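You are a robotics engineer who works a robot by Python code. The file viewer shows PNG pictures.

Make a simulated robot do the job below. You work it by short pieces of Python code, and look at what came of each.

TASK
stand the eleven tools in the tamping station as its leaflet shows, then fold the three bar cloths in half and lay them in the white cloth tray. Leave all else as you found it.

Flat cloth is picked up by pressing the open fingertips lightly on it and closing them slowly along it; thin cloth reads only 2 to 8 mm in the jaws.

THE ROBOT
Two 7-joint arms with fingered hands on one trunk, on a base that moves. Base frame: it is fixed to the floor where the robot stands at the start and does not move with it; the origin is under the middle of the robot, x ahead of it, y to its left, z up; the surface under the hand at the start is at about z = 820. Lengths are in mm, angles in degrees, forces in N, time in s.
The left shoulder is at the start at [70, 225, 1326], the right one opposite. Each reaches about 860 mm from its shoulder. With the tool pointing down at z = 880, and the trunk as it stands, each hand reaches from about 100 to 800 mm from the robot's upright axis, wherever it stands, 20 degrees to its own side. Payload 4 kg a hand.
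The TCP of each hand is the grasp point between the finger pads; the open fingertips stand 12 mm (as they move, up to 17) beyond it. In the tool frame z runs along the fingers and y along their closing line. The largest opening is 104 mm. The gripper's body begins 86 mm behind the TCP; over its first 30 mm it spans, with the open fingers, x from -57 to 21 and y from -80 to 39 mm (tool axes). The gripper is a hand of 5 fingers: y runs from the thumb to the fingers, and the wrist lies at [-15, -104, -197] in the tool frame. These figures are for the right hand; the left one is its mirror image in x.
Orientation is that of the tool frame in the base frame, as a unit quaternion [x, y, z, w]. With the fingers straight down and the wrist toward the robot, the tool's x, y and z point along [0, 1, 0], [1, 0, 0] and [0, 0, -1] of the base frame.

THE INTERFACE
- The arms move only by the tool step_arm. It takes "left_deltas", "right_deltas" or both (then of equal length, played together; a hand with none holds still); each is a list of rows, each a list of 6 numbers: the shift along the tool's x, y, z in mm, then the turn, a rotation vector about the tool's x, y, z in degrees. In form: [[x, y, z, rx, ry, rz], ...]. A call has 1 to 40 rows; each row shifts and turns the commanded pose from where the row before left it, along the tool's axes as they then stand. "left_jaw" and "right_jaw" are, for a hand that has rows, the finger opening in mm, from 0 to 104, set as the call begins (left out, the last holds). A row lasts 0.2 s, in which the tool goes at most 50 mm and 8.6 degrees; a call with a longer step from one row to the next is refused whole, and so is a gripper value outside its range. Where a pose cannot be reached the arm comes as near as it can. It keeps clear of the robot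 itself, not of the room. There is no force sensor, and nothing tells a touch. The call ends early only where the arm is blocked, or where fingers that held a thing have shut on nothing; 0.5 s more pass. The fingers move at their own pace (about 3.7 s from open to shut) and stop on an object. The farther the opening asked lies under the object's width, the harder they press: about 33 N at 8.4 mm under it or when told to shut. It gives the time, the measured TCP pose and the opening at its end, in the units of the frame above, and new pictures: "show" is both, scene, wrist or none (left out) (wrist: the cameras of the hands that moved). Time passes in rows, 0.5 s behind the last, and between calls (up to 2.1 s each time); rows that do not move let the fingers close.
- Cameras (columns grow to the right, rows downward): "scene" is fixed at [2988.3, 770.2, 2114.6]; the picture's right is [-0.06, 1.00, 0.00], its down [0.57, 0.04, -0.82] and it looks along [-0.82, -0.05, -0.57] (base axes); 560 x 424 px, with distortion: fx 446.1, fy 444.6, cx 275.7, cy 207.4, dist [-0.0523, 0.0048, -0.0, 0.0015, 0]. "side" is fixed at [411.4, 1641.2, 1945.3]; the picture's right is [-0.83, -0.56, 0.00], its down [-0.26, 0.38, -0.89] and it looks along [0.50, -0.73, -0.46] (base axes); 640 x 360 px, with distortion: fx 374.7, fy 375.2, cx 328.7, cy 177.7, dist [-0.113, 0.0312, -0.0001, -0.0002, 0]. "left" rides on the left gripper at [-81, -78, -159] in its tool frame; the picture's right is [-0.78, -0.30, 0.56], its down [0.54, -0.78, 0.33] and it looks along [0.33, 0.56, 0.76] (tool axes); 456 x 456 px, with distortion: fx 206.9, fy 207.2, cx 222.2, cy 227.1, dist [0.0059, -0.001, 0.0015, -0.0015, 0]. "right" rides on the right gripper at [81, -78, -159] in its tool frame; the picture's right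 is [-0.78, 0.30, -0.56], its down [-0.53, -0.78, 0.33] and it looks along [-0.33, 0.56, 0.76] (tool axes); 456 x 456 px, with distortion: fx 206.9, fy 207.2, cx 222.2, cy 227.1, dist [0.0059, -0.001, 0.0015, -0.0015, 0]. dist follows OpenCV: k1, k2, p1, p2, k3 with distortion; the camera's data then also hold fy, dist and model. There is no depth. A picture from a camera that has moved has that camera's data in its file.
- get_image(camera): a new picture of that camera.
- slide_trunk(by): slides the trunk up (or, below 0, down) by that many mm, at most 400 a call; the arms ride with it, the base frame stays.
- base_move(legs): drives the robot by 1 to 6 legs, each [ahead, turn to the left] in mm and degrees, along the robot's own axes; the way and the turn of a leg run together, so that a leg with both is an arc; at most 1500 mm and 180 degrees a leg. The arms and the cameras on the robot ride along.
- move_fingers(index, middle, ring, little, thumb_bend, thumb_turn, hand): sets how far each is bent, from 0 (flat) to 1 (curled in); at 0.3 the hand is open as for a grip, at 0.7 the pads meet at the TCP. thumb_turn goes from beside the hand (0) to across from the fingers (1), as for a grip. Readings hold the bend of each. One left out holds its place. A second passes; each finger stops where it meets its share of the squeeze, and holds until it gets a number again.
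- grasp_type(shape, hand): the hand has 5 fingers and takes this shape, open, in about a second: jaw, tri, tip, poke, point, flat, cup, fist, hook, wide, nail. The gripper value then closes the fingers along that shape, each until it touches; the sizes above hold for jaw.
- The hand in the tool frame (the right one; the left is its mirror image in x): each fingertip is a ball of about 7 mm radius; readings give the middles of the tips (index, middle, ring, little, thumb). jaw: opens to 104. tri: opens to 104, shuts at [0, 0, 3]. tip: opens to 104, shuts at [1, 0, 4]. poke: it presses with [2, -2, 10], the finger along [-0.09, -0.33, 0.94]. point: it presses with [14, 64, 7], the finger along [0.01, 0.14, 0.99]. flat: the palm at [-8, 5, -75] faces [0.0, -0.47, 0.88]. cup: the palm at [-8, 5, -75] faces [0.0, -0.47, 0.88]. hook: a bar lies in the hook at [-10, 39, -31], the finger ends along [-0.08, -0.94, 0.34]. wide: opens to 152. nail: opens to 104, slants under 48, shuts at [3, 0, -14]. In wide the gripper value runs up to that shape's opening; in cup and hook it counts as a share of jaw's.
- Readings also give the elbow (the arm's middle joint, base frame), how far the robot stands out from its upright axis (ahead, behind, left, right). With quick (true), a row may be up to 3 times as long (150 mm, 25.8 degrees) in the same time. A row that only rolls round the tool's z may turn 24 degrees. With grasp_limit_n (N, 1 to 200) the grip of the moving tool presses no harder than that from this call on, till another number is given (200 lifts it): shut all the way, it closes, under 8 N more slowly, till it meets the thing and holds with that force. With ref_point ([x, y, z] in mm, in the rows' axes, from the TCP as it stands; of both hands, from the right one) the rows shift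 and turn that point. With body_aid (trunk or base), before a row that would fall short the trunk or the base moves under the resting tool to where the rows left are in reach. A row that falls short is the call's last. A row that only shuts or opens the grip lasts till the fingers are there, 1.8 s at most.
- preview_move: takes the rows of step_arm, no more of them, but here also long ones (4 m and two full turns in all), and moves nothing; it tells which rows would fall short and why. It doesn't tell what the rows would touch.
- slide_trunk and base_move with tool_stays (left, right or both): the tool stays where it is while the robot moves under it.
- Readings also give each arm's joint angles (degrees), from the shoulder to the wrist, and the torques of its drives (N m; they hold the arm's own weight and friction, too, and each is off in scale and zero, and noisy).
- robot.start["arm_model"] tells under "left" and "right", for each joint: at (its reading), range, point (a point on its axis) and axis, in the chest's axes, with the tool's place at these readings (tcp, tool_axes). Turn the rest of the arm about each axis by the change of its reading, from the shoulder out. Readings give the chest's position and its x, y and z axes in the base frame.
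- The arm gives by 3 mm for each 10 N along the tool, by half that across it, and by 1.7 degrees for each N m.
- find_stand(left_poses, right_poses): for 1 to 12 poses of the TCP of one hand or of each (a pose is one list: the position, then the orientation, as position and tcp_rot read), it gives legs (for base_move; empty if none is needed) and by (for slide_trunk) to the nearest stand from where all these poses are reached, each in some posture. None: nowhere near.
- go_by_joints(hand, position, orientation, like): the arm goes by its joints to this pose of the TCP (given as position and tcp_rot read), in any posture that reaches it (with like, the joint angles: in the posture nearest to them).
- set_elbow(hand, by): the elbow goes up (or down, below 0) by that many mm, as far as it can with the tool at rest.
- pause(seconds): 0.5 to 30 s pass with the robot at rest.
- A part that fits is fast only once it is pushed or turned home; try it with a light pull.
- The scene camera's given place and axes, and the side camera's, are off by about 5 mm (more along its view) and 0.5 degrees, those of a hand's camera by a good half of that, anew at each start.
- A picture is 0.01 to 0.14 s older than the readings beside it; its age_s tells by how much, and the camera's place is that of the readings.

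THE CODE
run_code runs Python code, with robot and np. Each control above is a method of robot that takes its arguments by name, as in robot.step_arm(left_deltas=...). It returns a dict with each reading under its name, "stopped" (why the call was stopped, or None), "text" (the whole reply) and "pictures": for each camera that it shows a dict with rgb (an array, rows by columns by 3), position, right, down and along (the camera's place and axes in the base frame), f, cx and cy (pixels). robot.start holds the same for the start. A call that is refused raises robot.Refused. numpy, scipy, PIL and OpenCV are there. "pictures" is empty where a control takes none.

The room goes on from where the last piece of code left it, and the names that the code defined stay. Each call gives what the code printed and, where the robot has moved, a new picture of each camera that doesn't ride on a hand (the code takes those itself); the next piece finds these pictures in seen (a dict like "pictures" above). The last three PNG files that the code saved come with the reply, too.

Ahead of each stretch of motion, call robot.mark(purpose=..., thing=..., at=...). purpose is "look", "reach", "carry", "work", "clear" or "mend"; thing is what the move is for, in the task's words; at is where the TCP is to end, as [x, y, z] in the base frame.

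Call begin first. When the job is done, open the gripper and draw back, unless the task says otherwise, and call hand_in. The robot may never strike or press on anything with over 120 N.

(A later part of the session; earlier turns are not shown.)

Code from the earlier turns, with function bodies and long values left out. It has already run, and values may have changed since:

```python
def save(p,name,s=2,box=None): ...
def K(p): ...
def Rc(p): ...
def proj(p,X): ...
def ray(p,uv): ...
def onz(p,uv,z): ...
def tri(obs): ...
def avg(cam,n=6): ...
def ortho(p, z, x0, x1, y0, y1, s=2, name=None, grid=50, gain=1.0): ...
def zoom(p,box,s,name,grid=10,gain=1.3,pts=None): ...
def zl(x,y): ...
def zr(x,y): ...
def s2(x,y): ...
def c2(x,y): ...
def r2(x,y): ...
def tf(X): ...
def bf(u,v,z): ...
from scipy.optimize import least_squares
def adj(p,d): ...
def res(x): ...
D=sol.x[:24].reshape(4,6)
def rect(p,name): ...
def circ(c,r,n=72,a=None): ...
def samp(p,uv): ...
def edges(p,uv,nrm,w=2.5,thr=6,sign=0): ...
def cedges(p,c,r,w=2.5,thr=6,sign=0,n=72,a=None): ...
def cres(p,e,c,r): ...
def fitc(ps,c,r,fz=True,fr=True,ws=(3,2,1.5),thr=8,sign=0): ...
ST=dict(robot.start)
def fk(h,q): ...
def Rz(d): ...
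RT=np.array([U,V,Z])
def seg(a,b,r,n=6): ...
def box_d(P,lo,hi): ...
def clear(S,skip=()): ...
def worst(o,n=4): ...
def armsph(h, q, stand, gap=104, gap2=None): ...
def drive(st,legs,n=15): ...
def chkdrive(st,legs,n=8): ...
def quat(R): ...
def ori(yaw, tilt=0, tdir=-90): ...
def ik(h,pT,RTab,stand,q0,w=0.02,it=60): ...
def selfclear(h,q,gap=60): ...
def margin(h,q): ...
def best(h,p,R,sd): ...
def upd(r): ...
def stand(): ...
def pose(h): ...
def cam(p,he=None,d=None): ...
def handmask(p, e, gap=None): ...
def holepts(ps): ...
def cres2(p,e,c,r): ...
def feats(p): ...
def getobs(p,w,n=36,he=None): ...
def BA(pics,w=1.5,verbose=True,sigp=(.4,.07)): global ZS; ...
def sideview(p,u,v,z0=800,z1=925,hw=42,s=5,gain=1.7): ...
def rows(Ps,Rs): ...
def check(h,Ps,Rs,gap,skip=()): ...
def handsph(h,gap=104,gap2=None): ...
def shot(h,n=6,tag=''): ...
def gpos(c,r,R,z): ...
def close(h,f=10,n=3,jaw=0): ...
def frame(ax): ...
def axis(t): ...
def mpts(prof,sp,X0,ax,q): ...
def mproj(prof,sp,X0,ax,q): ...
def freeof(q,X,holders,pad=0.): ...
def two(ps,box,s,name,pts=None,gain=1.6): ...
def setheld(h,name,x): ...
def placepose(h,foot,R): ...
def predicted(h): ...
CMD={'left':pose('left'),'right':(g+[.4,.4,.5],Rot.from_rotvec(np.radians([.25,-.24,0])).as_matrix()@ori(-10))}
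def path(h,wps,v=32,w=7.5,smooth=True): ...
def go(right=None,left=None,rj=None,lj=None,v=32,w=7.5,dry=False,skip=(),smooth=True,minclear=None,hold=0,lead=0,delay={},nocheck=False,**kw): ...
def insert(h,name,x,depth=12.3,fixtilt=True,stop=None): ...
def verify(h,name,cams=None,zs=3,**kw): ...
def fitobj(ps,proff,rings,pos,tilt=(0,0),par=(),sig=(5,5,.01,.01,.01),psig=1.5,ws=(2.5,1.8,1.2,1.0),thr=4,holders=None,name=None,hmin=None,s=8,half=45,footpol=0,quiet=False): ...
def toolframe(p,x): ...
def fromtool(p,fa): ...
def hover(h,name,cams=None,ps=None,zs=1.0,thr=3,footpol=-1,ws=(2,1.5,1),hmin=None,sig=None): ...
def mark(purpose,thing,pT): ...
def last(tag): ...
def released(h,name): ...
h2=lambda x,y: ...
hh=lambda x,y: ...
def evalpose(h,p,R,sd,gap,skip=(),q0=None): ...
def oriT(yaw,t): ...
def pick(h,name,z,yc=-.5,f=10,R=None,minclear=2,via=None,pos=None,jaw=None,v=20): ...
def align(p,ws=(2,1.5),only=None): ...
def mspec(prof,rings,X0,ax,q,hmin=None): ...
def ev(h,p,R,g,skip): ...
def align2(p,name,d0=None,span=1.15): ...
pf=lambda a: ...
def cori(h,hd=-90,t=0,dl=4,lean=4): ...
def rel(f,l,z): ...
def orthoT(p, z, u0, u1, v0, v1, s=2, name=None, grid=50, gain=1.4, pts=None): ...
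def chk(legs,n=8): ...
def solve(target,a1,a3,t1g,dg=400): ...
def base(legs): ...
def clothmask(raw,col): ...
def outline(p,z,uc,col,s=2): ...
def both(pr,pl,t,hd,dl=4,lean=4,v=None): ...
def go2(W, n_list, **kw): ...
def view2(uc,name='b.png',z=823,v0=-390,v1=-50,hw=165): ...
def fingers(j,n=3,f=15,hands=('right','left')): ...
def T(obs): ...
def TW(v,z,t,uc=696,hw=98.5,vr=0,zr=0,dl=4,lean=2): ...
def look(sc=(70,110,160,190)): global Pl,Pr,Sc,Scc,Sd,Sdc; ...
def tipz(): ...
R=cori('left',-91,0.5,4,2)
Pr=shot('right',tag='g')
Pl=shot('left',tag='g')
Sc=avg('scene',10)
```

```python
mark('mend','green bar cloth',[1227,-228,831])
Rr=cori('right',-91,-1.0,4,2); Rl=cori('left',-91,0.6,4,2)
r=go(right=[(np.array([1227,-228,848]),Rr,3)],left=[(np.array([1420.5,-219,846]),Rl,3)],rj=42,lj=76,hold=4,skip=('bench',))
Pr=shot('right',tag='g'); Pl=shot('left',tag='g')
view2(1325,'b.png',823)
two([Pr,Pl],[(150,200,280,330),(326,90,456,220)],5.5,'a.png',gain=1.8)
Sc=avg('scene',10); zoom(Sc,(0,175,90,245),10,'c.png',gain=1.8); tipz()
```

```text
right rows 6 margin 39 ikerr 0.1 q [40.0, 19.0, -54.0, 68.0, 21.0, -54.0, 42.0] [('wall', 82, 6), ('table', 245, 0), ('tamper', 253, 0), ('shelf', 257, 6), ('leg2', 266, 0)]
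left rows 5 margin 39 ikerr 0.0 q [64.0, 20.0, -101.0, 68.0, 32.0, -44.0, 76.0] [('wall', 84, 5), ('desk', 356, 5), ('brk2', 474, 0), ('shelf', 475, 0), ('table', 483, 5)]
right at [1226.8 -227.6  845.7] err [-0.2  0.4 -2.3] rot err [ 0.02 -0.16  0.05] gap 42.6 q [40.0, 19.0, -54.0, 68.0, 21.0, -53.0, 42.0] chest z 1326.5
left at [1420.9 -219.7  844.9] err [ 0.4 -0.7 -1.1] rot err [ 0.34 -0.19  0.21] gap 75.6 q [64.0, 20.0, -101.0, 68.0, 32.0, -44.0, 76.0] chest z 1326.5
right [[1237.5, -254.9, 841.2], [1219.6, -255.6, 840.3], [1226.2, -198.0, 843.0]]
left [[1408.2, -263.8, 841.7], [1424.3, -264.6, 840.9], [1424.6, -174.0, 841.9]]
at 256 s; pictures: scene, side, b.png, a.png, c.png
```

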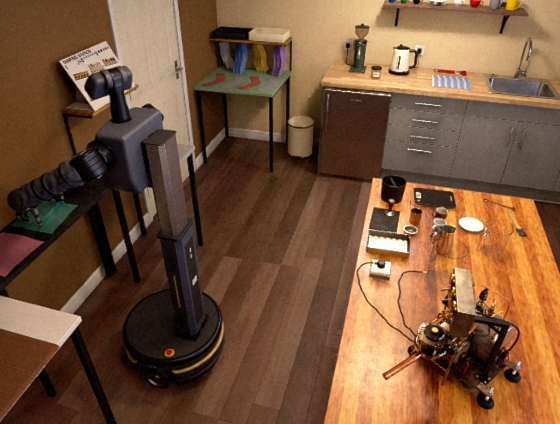

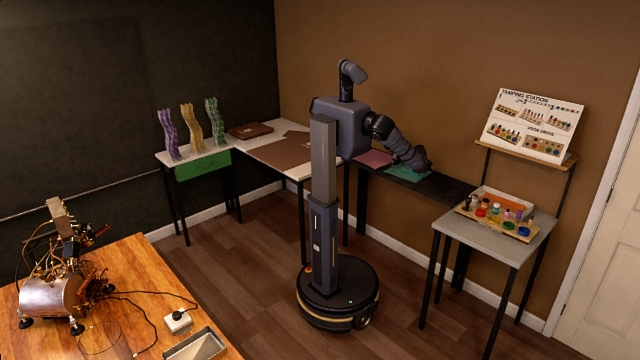

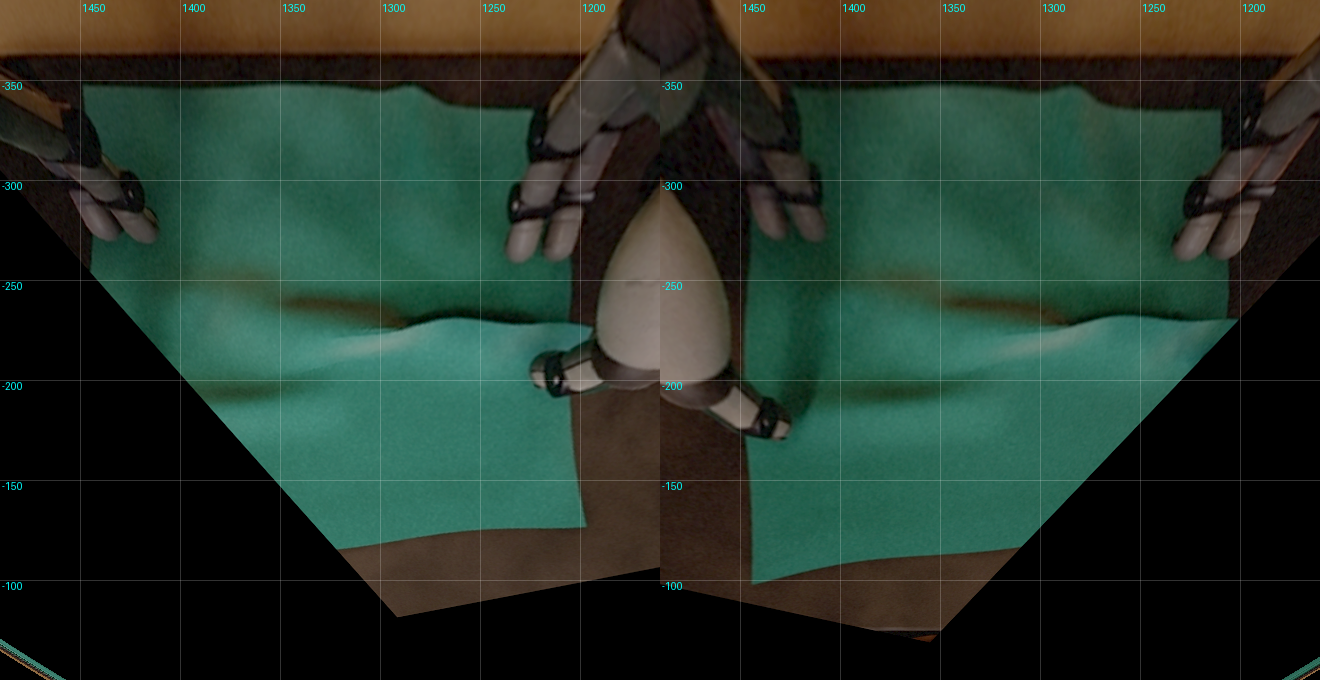

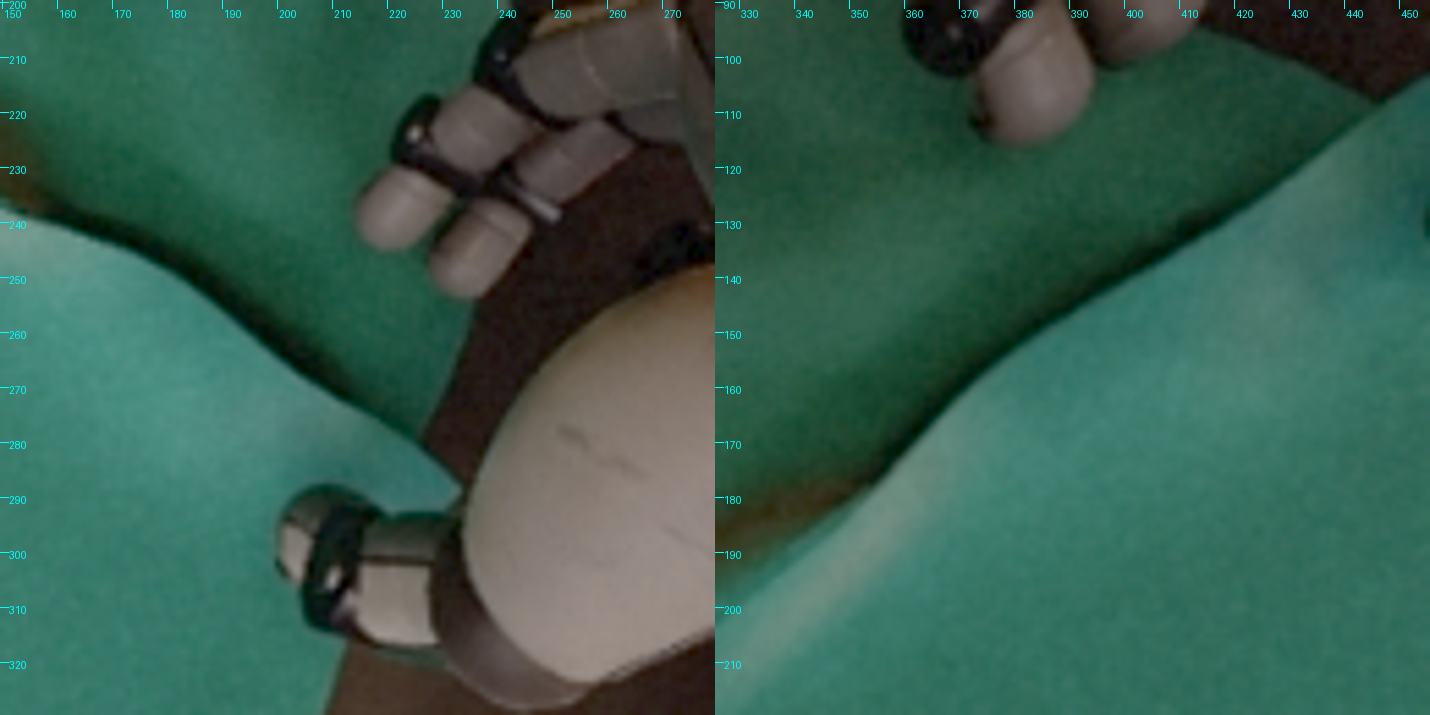

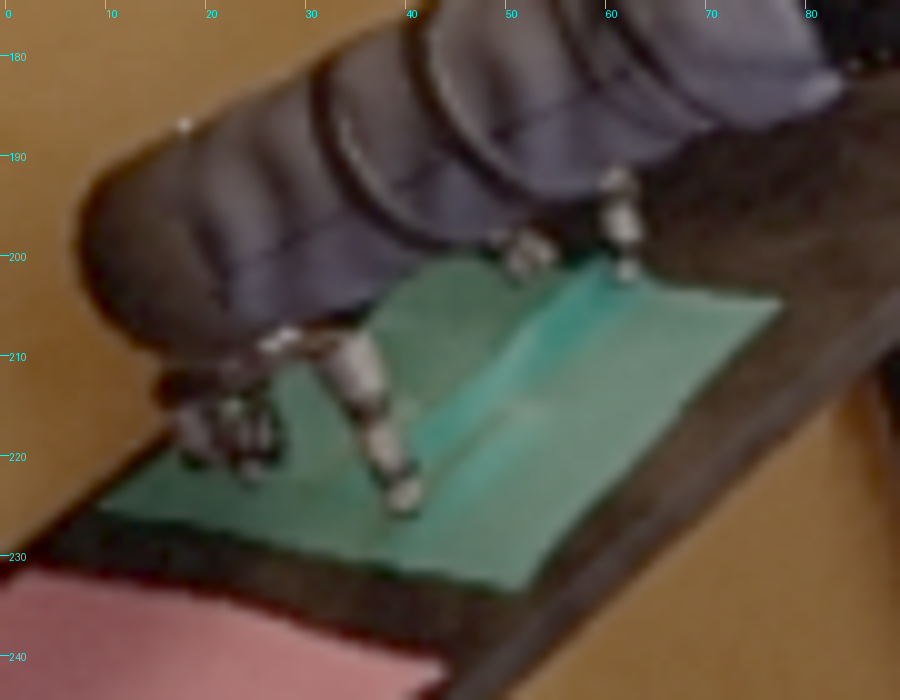

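```python
mark('mend','green bar cloth',[1227,-231,831])
r=go(right=[(np.array([1227,-231,838]),Rr,6),(np.array([1227,-231,827.8]),Rr,3.4)],left=[(np.array([1421,-219.5,838]),Rl,4.1),(np.array([1421,-219.5,827.8]),Rl,3.4)],skip=('bench',))
tipz()
Pr=shot('right',tag='g'); Pl=shot('left',tag='g')
view2(1325,'b.png',823)
```

```text
right rows 7 margin 35 ikerr 0.0 q [40.0, 17.0, -54.0, 63.0, 20.0, -50.0, 41.0] [('wall', 78, 5), ('table', 253, 0), ('tamper', 257, 0), ('shelf', 257, 0), ('brk2', 266, 0)]
left rows 7 margin 37 ikerr 0.0 q [62.0, 18.0, -101.0, 65.0, 31.0, -42.0, 76.0] [('wall', 84, 3), ('desk', 350, 7), ('brk2', 475, 0), ('shelf', 477, 0), ('table', 477, 7)]
right at [1226.7 -231.9  832.3] err [-0.3 -0.9  4.5] rot err [-0.69 -0.03  0.17] gap 42.6 q [40.0, 18.0, -54.0, 64.0, 20.0, -50.0, 41.0] chest z 1326.7
left at [1421.  -220.5  831.8] err [-0. -1.  4.] rot err [-0.02 -0.09  0.08] gap 75.2 q [62.0, 18.0, -101.0, 65.0, 31.0, -42.0, 75.0] chest z 1326.7
right [[1237.5, -259.2, 828.1], [1219.0, -259.3, 828.6], [1226.0, -202.4, 829.2]]
left [[1408.1, -264.5, 828.9], [1425.9, -265.4, 828.3], [1424.8, -174.8, 828.5]]
at 258 s; pictures: scene, side, b.png
```

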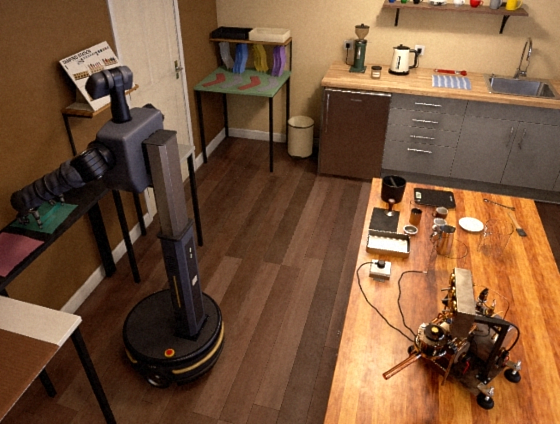

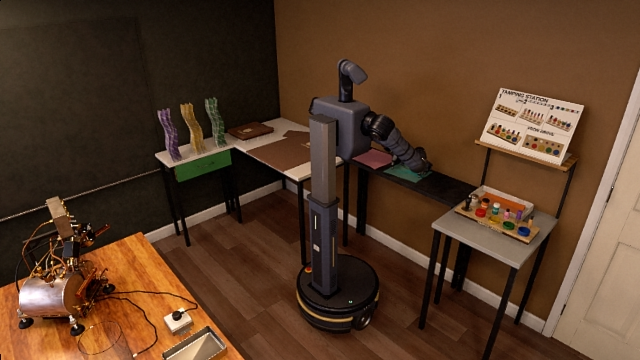

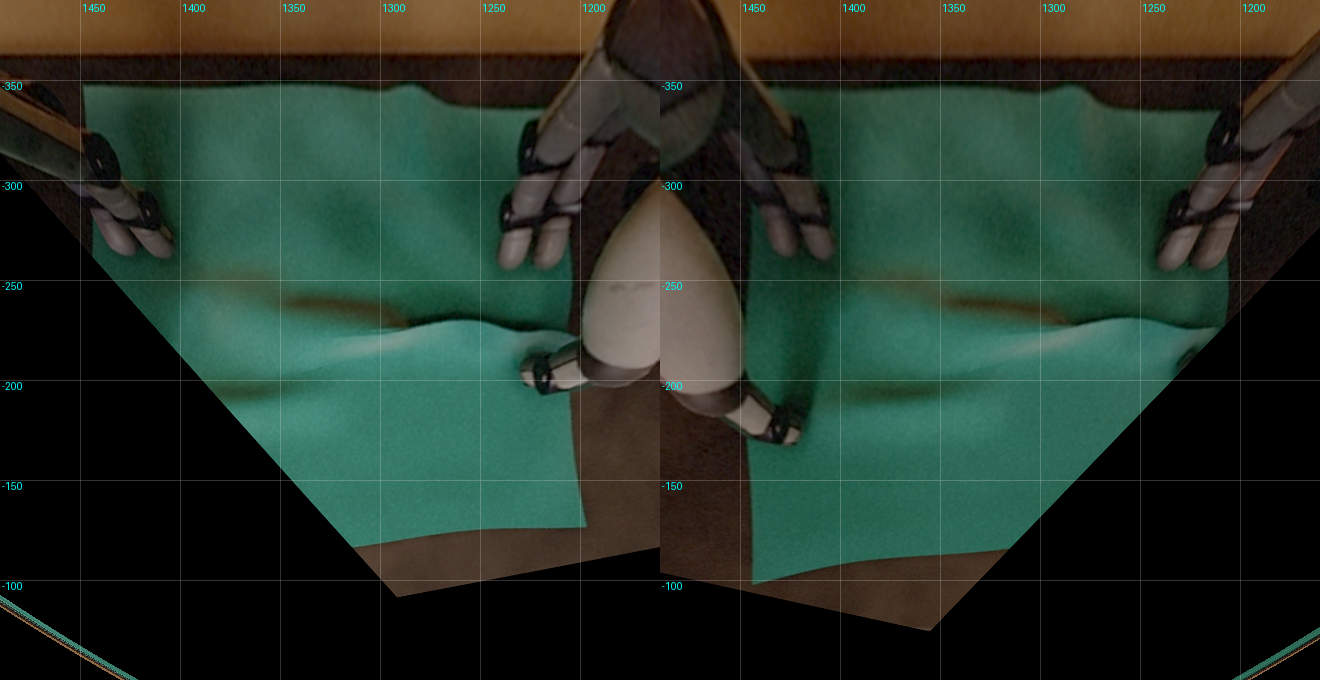

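```python
fingers(0,6,18); tipz()
Pr=shot('right',tag='g'); Pl=shot('left',tag='g')
view2(1325,'b.png',823)
two([Pr,Pl],[(160,200,290,330),(156,200,286,330)],5.5,'a.png',gain=1.8)
Sc=avg('scene',10); zoom(Sc,(0,175,90,245),10,'c.png',gain=1.8)
```

```text
right gap 12.9 [[9.2, 11.8, 4.4], [-8.9, 16.8, 1.5], [0.8, -1.0, -1.4]] [1228.8 -231.4  831.8] t 261.8
left gap 5.9 [[-9.5, -2.5, 1.6], [8.4, 11.6, 0.6], [0.0, -3.1, -1.1]] [1421.7 -220.8  830.3] t 261.8
right [[1238.8, -242.6, 827.6], [1220.9, -248.7, 829.8], [1229.5, -230.4, 833.2]]
left [[1412.4, -217.5, 829.0], [1429.1, -233.1, 829.6], [1422.0, -217.7, 831.3]]
at 262 s; pictures: scene, side, b.png, a.png, c.png
```

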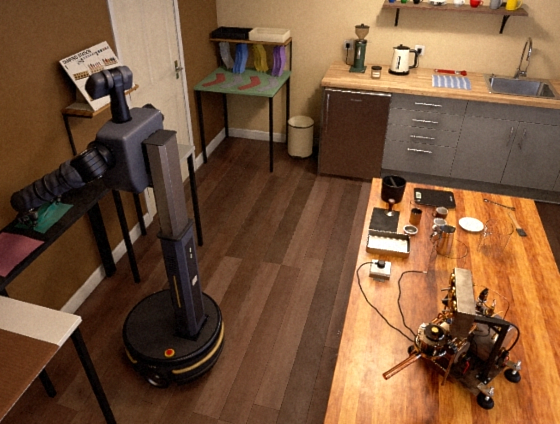

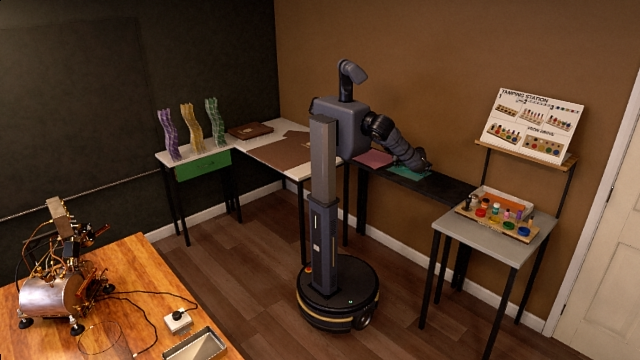

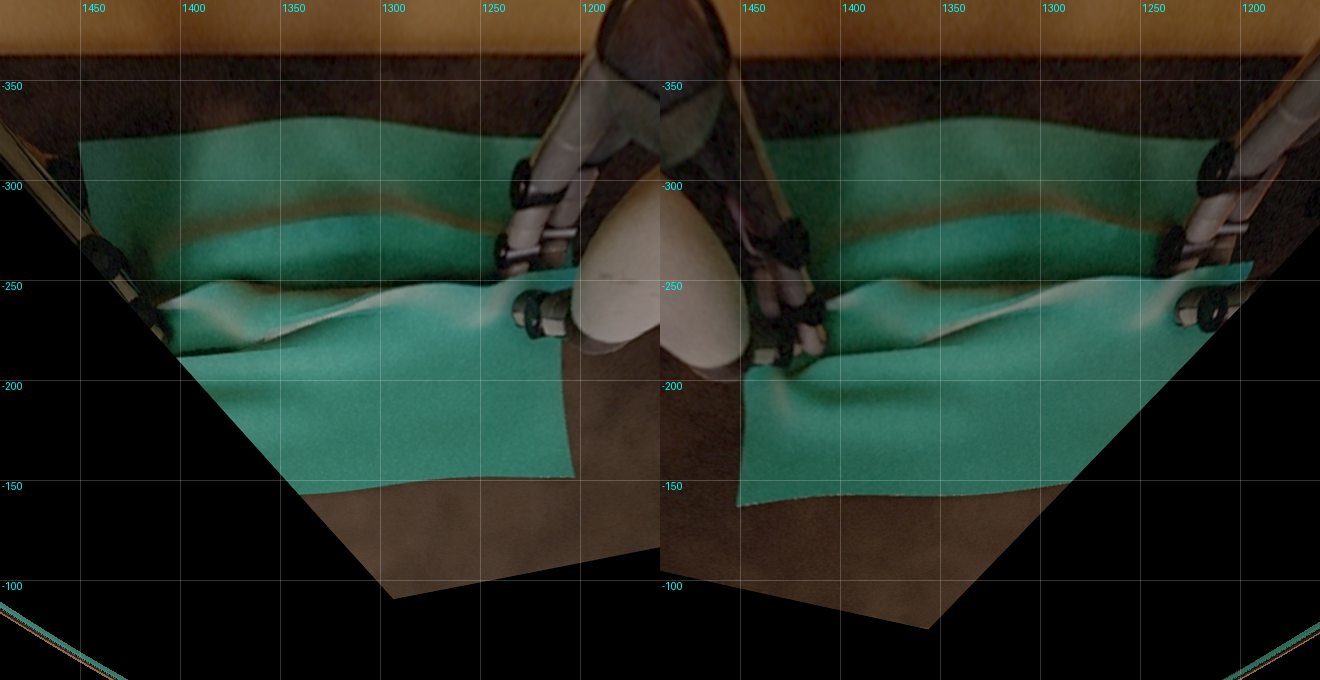

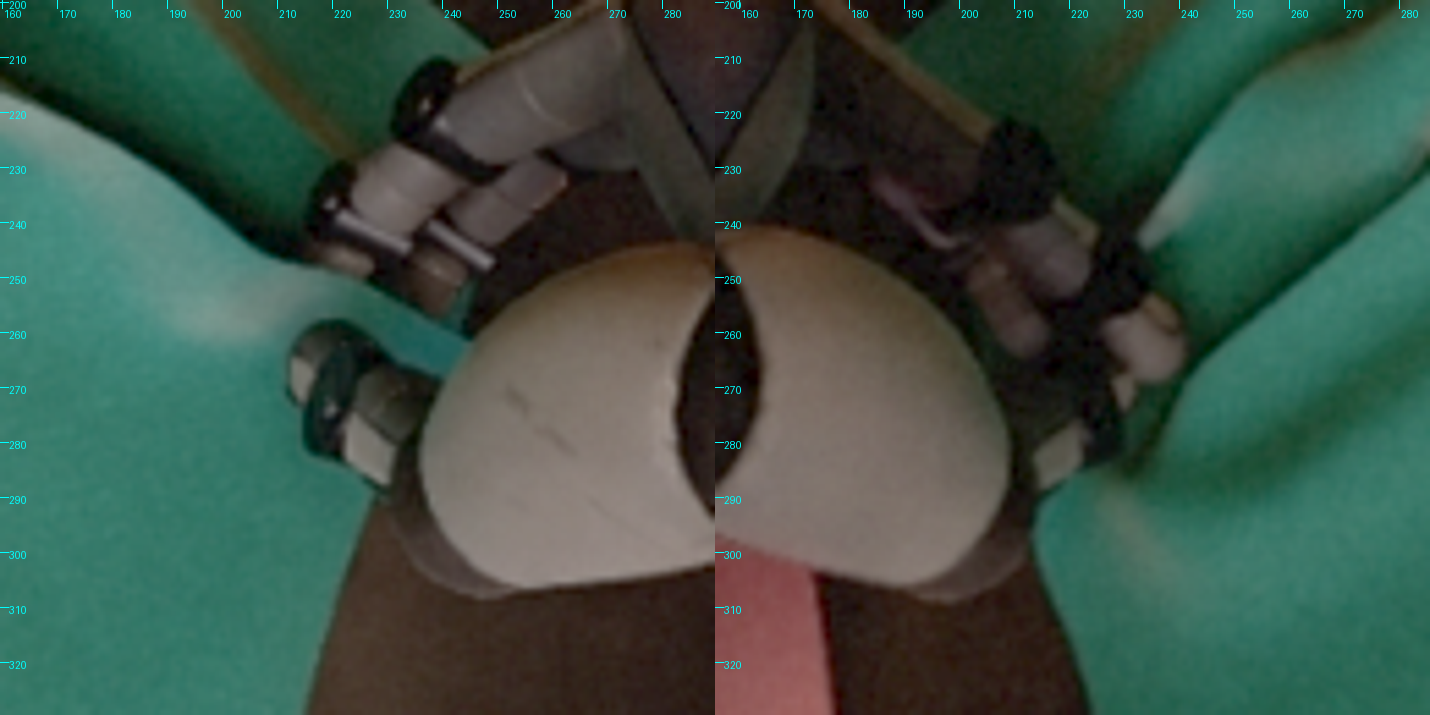

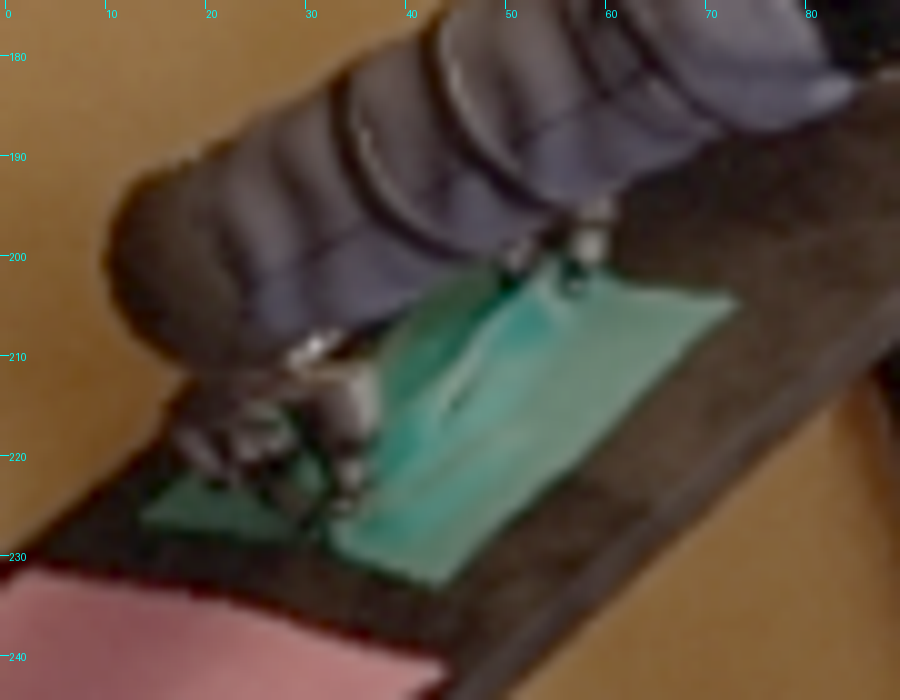

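```python
mark('work','green bar cloth',[1227,-229,860])
r=go(right=[(np.array([1228,-230,840]),Rr,6),(np.array([1228,-229,862]),Rr,11)],left=[(np.array([1422,-221,840]),Rl,6),(np.array([1422,-223,862]),Rl,11)],skip=('bench',),grasp_limit_n=15)
tipz(); 
for h in('right','left'): print(np.array(ST[h+'_fingertips'])[[0,1,4]].tolist())
Pr=shot('right',tag='g'); Pl=shot('left',tag='g')
view2(1325,'b.png',823)
two([Pr,Pl],[(160,200,290,330),(156,200,286,330)],5.5,'a.png',gain=2.2)
Sc=avg('scene',10); zoom(Sc,(0,175,90,245),10,'c.png',gain=1.8)
```

```text
right rows 6 margin 35 ikerr 0.0 q [41.0, 19.0, -53.0, 70.0, 21.0, -56.0, 41.0] [('wall', 85, 0), ('shelf', 254, 6), ('table', 255, 5), ('tamper', 257, 6), ('brk2', 263, 6)]
left rows 7 margin 36 ikerr 0.0 q [65.0, 21.0, -100.0, 70.0, 34.0, -45.0, 74.0] [('wall', 95, 7), ('desk', 350, 0), ('brk2', 472, 7), ('shelf', 473, 7), ('table', 477, 0)]
right at [1228.  -229.2  860.1] err [-0.  -0.2 -1.9] rot err [ 0.12 -0.03  0.06] gap 10.2 q [41.0, 19.0, -53.0, 70.0, 21.0, -56.0, 41.0] chest z 1326.5
left at [1421.9 -223.7  861.2] err [-0.1 -0.7 -0.8] rot err [-0.02 -0.1  -0.03] gap 2.0 q [66.0, 21.0, -101.0, 70.0, 34.0, -45.0, 75.0] chest z 1326.5
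right [[1237.9, -240.4, 855.8], [1219.4, -244.8, 857.8], [1230.0, -228.3, 860.1]]
left [[1414.1, -221.4, 858.8], [1430.8, -234.8, 858.9], [1423.8, -221.1, 861.0]]
[[9.2, 11.8, 4.4], [-9.5, 15.2, 1.7], [2.1, -0.7, 0.1]]
[[-7.9, -1.7, 2.6], [9.9, 10.2, 2.1], [1.7, -2.8, 0.1]]
at 264 s; pictures: scene, side, b.png, a.png, c.png
```

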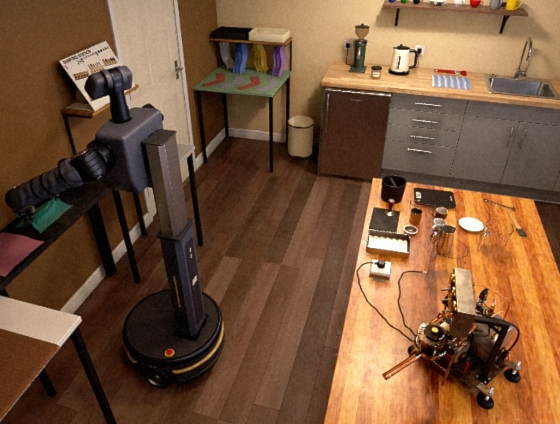

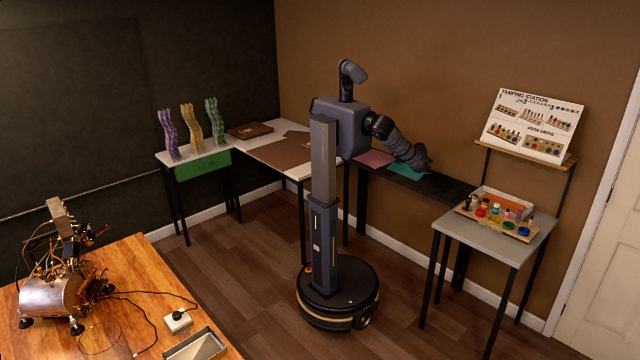

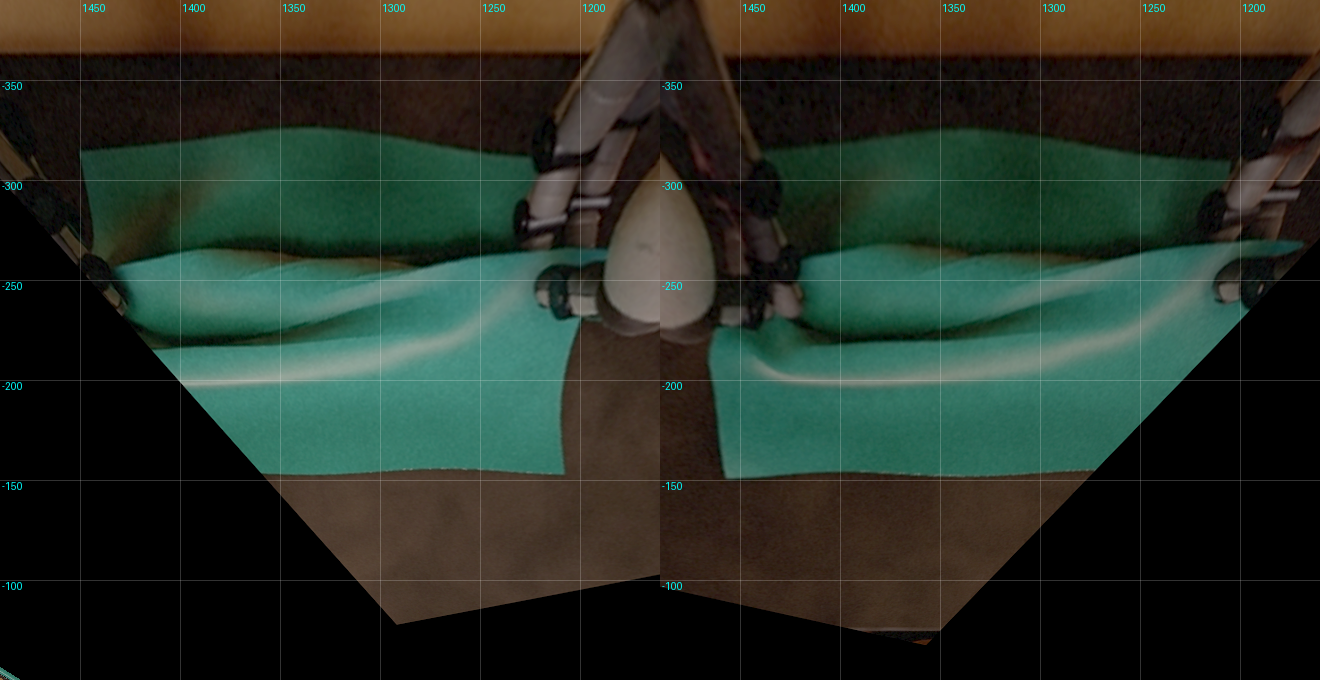

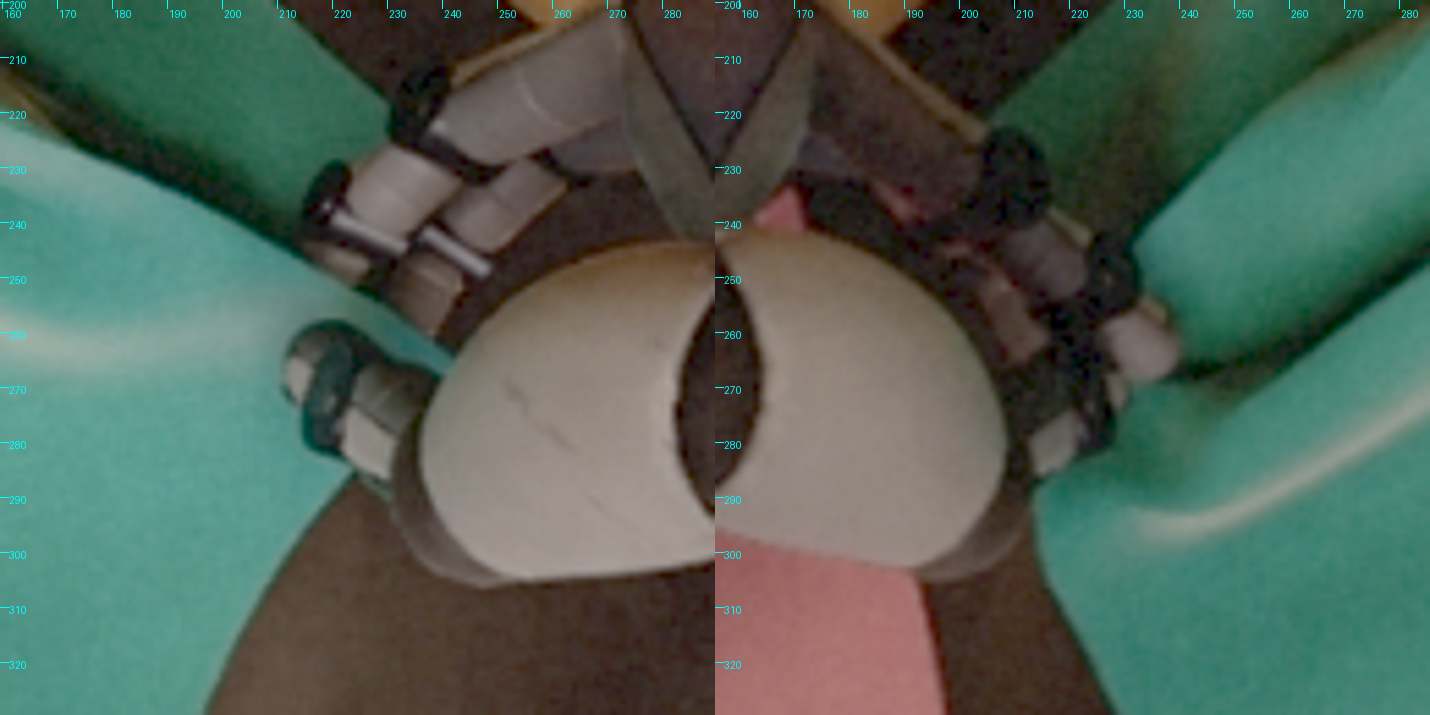

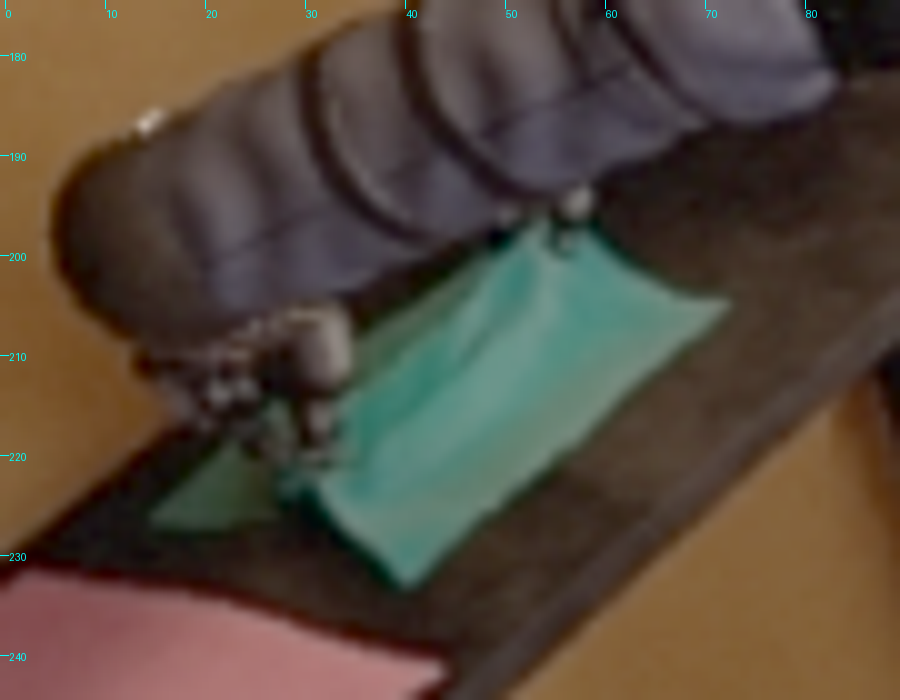

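```python
mark('work','green bar cloth',[1228,-205,990])
W=[both((1228,-225,920),(1422,-222,920),3,-90.5,4,2),both((1228,-205,990),(1422,-205,990),12,-90,4,2)]
r=go2(W,[3,3],skip=('bench',),minclear=5)
for h in('right','left'): print(np.array(ST[h+'_fingertips'])[[0,1,4]].tolist())
Pr=shot('right',tag='g'); Pl=shot('left',tag='g')
two([Pr,Pl],[(0,80,330,400),(126,80,456,400)],2.3,'a.png',gain=2)
Sc=avg('scene',10); Sd=avg('side',10); zoom(Sc,(0,160,90,245),10,'c.png',gain=1.8); zoom(Sd,(380,130,450,195),12,'b.png',gain=1.8)
```

```text
right rows 8 margin 40 ikerr 0.0 q [39.0, 29.0, -50.0, 99.0, 13.0, -68.0, 49.0] [('wall', 88, 0), ('tamper', 241, 8), ('table', 242, 8), ('shelf', 243, 5), ('brk2', 255, 4)]
left rows 8 margin 40 ikerr 0.0 q [74.0, 31.0, -98.0, 97.0, 23.0, -61.0, 85.0] [('wall', 96, 0), ('desk', 361, 0), ('shelf', 454, 8), ('brk2', 458, 6), ('leaf2', 484, 8)]
right at [1227.8 -205.4  988.4] err [-0.2 -0.4 -1.6] rot err [ 0.07  0.26 -0.09] gap 10.2 q [39.0, 29.0, -51.0, 99.0, 13.0, -67.0, 49.0] chest z 1327.4
left at [1422.4 -205.8  989.3] err [ 0.4 -0.8 -0.7] rot err [-0.01  0.09 -0.23] gap 2.0 q [73.0, 31.0, -97.0, 97.0, 23.0, -61.0, 84.0] chest z 1327.4
[[9.2, 11.8, 4.4], [-9.5, 15.2, 1.7], [2.1, -0.7, 0.1]]
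[[-7.9, -1.7, 2.6], [9.9, 10.2, 2.1], [1.7, -2.8, 0.1]]
at 267 s; pictures: scene, side, a.png, c.png, b.png
```

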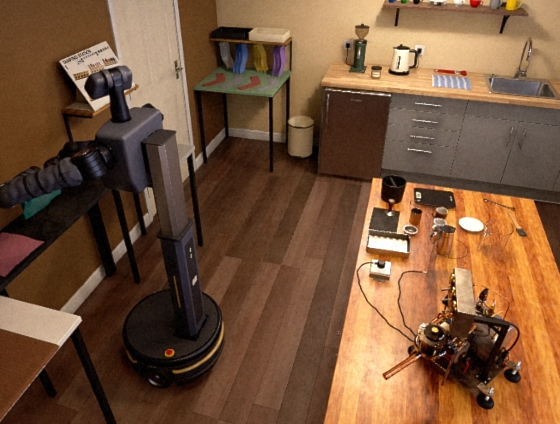

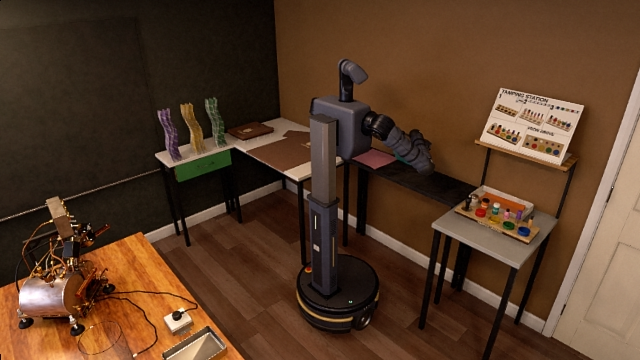

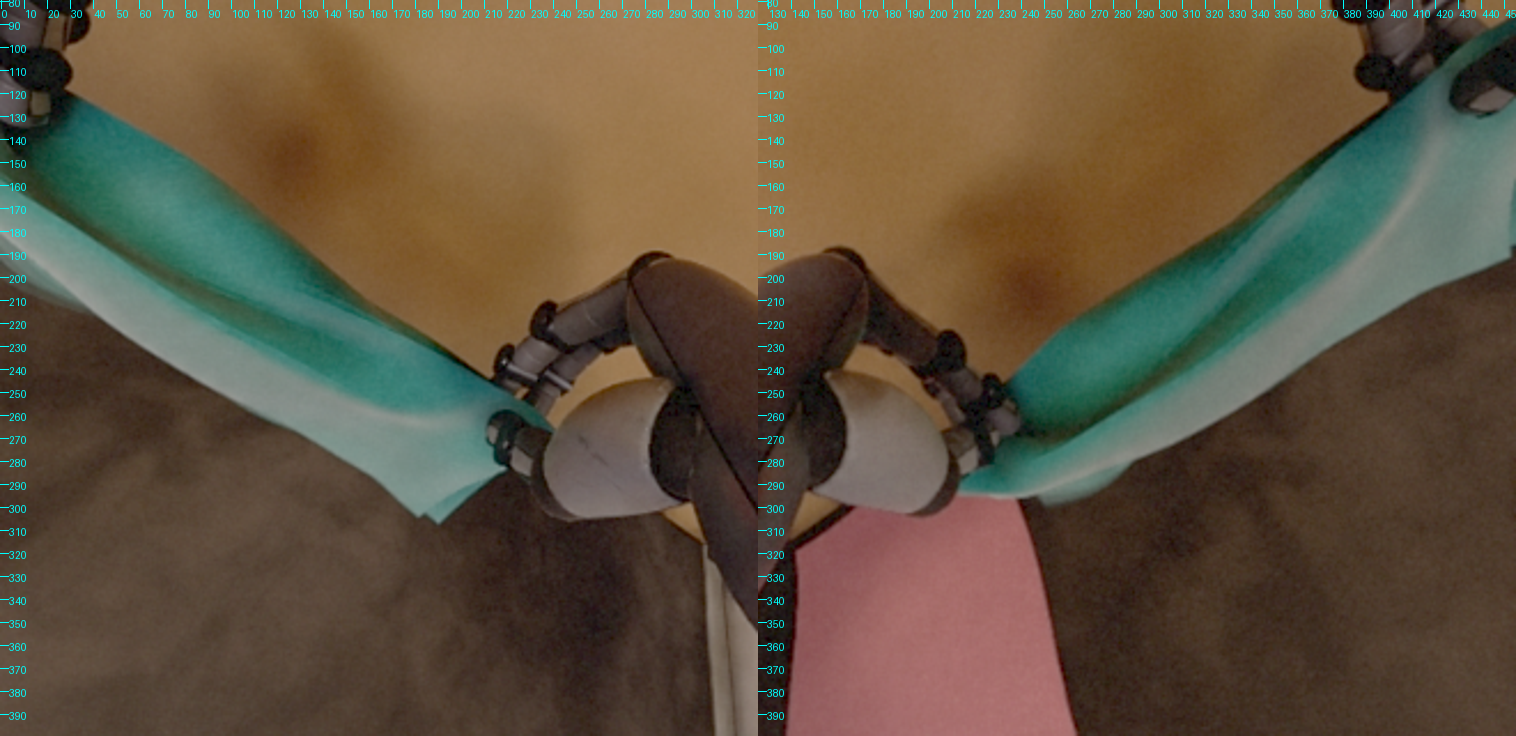

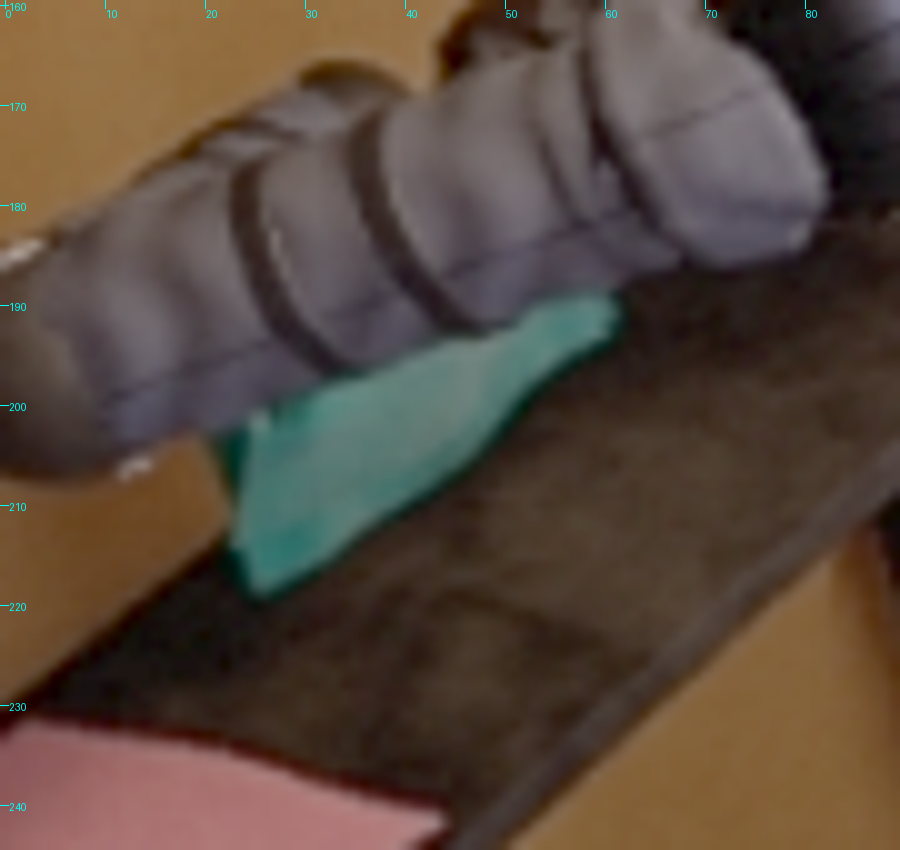

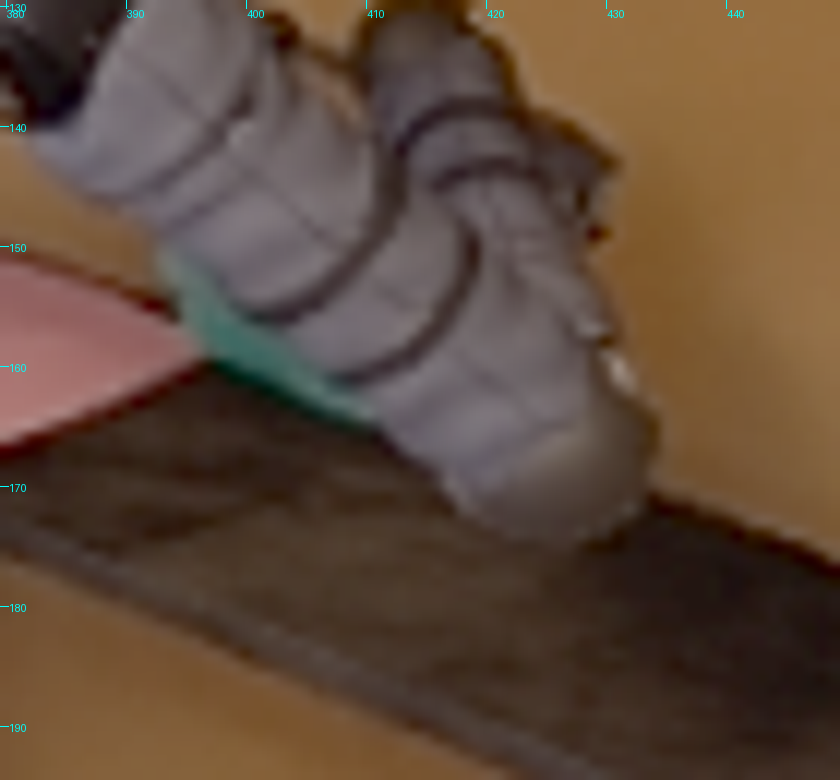

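```python
Scc=adj(Sc,D[3])
print('L low',T([(cam(Pl),np.array([250,299.5])),(Scc,np.array([25.3,219.5]))]))
print('R a',T([(cam(Pr),np.array([181.5,304.])),(cam(Pl),np.array([453,191.]))]))
print('R b',T([(cam(Pr),np.array([190.5,307.])),(Scc,np.array([61.5,192]))]))
for z in(880,890,900,910): print(z,(RT@onz(Scc,np.array([22.6,213.5]),z)).round(0))
two([Pr,Pl],[(0,120,100,240),(190,220,290,340)],7,'a.png',gain=2.2)
```

```text
L low (array([1454.6, -221. ,  881.8]), [[-1.3, -0.9], [0.4, 0.1]])
R a (array([1214.9, -202.4,  891.7]), [[-0.0, 0.1], [-0.1, -0.1]])
R b (array([1200. , -209.1,  884.4]), [[-0.2, -0.7], [0.2, -0.0]])
880 [1414. -276.  880.]
890 [1425. -262.  890.]
900 [1436. -249.  900.]
910 [1447. -235.  910.]
at 267 s; pictures: a.png
```

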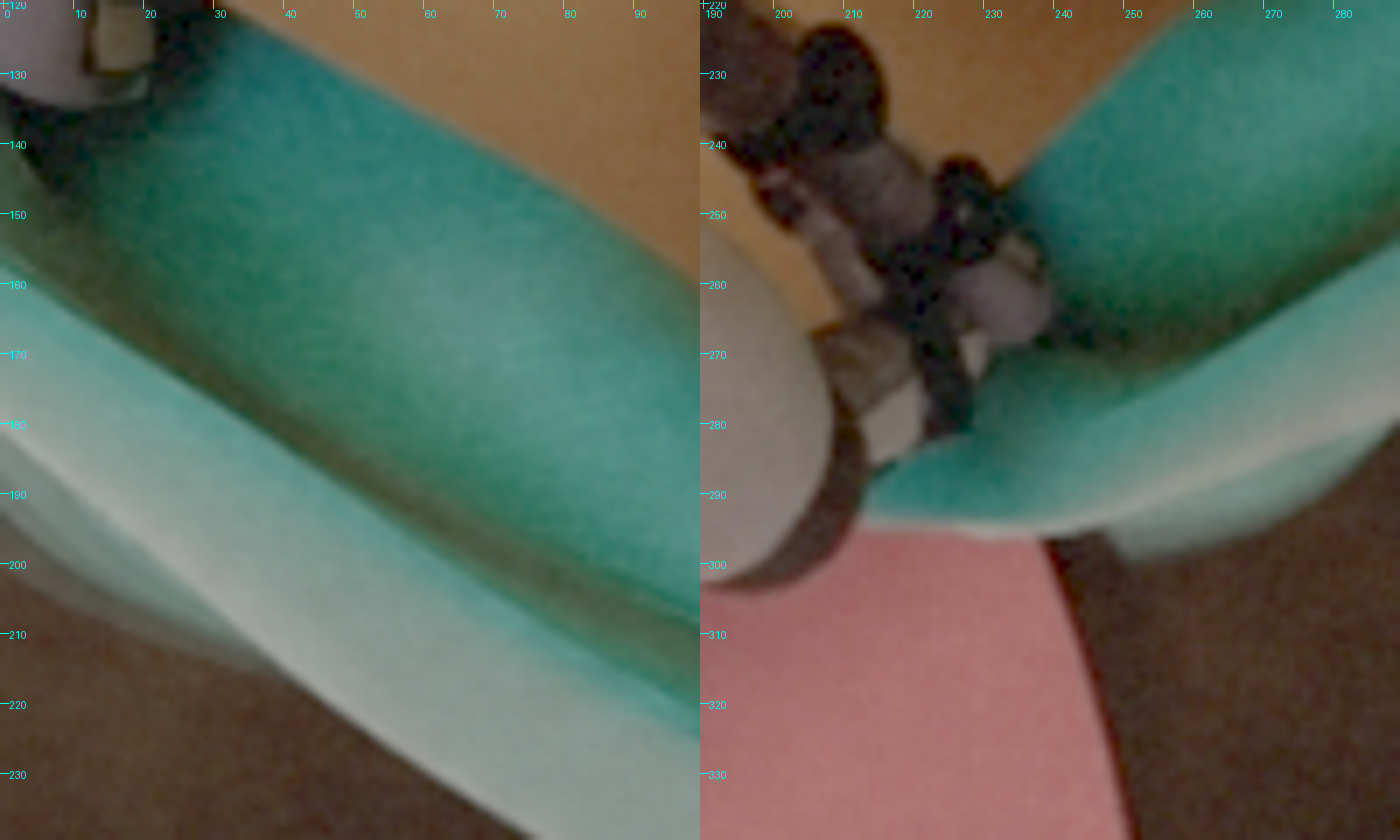

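```python
mark('carry','green bar cloth',rel(490,-98,1050))
W=[both((1238,-145,1015),(1433,-145,1015),20,-90,4,2),both(rel(490,-98,1050),rel(490,98,1050),28,stand()[2],4,2)]
go2(W,[2,3],skip=('bench',),minclear=10)
L=solve((686,414,-88.5),-185,175,-80,650); print(L); chk(L)
```

```text
right rows 7 margin 12 ikerr 0.0 q [25.0, 35.0, -55.0, 132.0, -14.0, -79.0, 61.0] [('wall', 122, 0), ('table', 211, 7), ('leg2', 235, 7), ('tamper', 241, 1), ('shelf', 246, 0)]
left rows 7 margin 12 ikerr 0.0 q [68.0, 42.0, -102.0, 132.0, -5.0, -86.0, 97.0] [('wall', 124, 0), ('desk', 372, 7), ('shelf', 454, 0), ('brk2', 459, 0), ('leaf2', 484, 0)]
right at [1249.6  -78.3 1048.3] err [-0.2 -0.8 -1.7] rot err [0.19 0.16 0.03] gap 10.2 q [25.0, 35.0, -55.0, 132.0, -14.0, -79.0, 60.0] chest z 1326.7
left at [1446.3  -78.7 1048.8] err [ 0.5 -1.  -1.2] rot err [ 0.02 -0.08  0.06] gap 2.0 q [68.0, 42.0, -102.0, 132.0, -5.0, -86.0, 97.0] chest z 1326.7
[[-185.0, -89.7], [670.2, 0.0], [175.0, 91.2]]
[[1466.0, 530.0, -180.0], [795.0, 527.0, -180.0], [686.0, 414.0, -89.0]] [('Bleg2', 25), ('Rshelf', 60), ('Lshelf', 64), ('Lbrk2', 78), ('Bleg1', 79), ('Rleaf2', 89), ('Lleaf2', 93), ('Ltamper', 94)]
at 269 s; pictures: scene, side
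```

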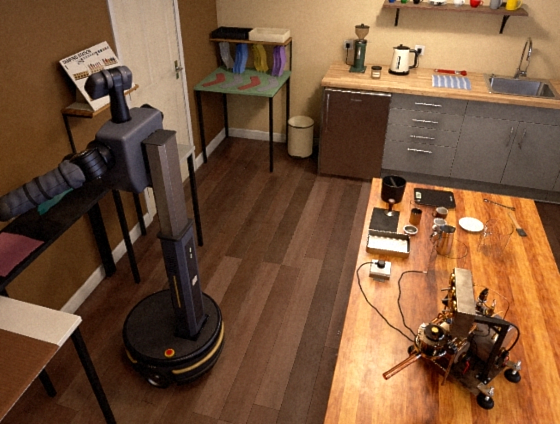

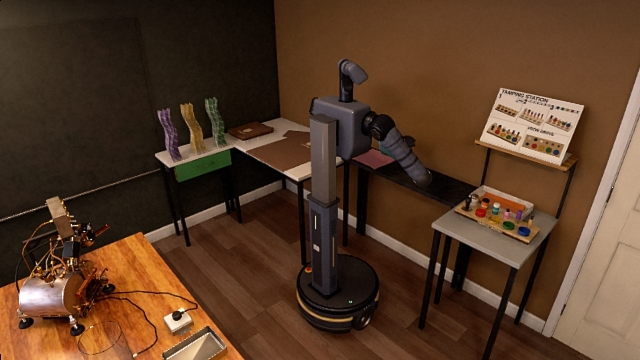

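```python
mark('carry','green bar cloth',[585,-75,1050])
L=solve((682,414,-89),-185,175,-80,650)
base(L[:2])
def last_arc(vt,hdt=-89):
    st=stand(); t=((hdt-st[2]+180)%360)-180
    a=least_squares(lambda x:drive(st,[[x[0],t]],30)[-1][1]-vt,[170.]).x[0]
    return [[round(float(a),1),round(float(t),1)]]
L3=last_arc(416); print(L3); chk(L3)
```

```text
stand [ 783.6  514.5 -178.6 1326.7] {}
[[151.4, 89.6]]
[[689.0, 416.0, -89.0]] [('Bleg2', 24), ('Rshelf', 62), ('Lshelf', 62), ('Lbrk2', 77), ('Bleg1', 82), ('Lleaf2', 85), ('Rleaf2', 91), ('Ltamper', 95)]
at 277 s; pictures: scene, side
```

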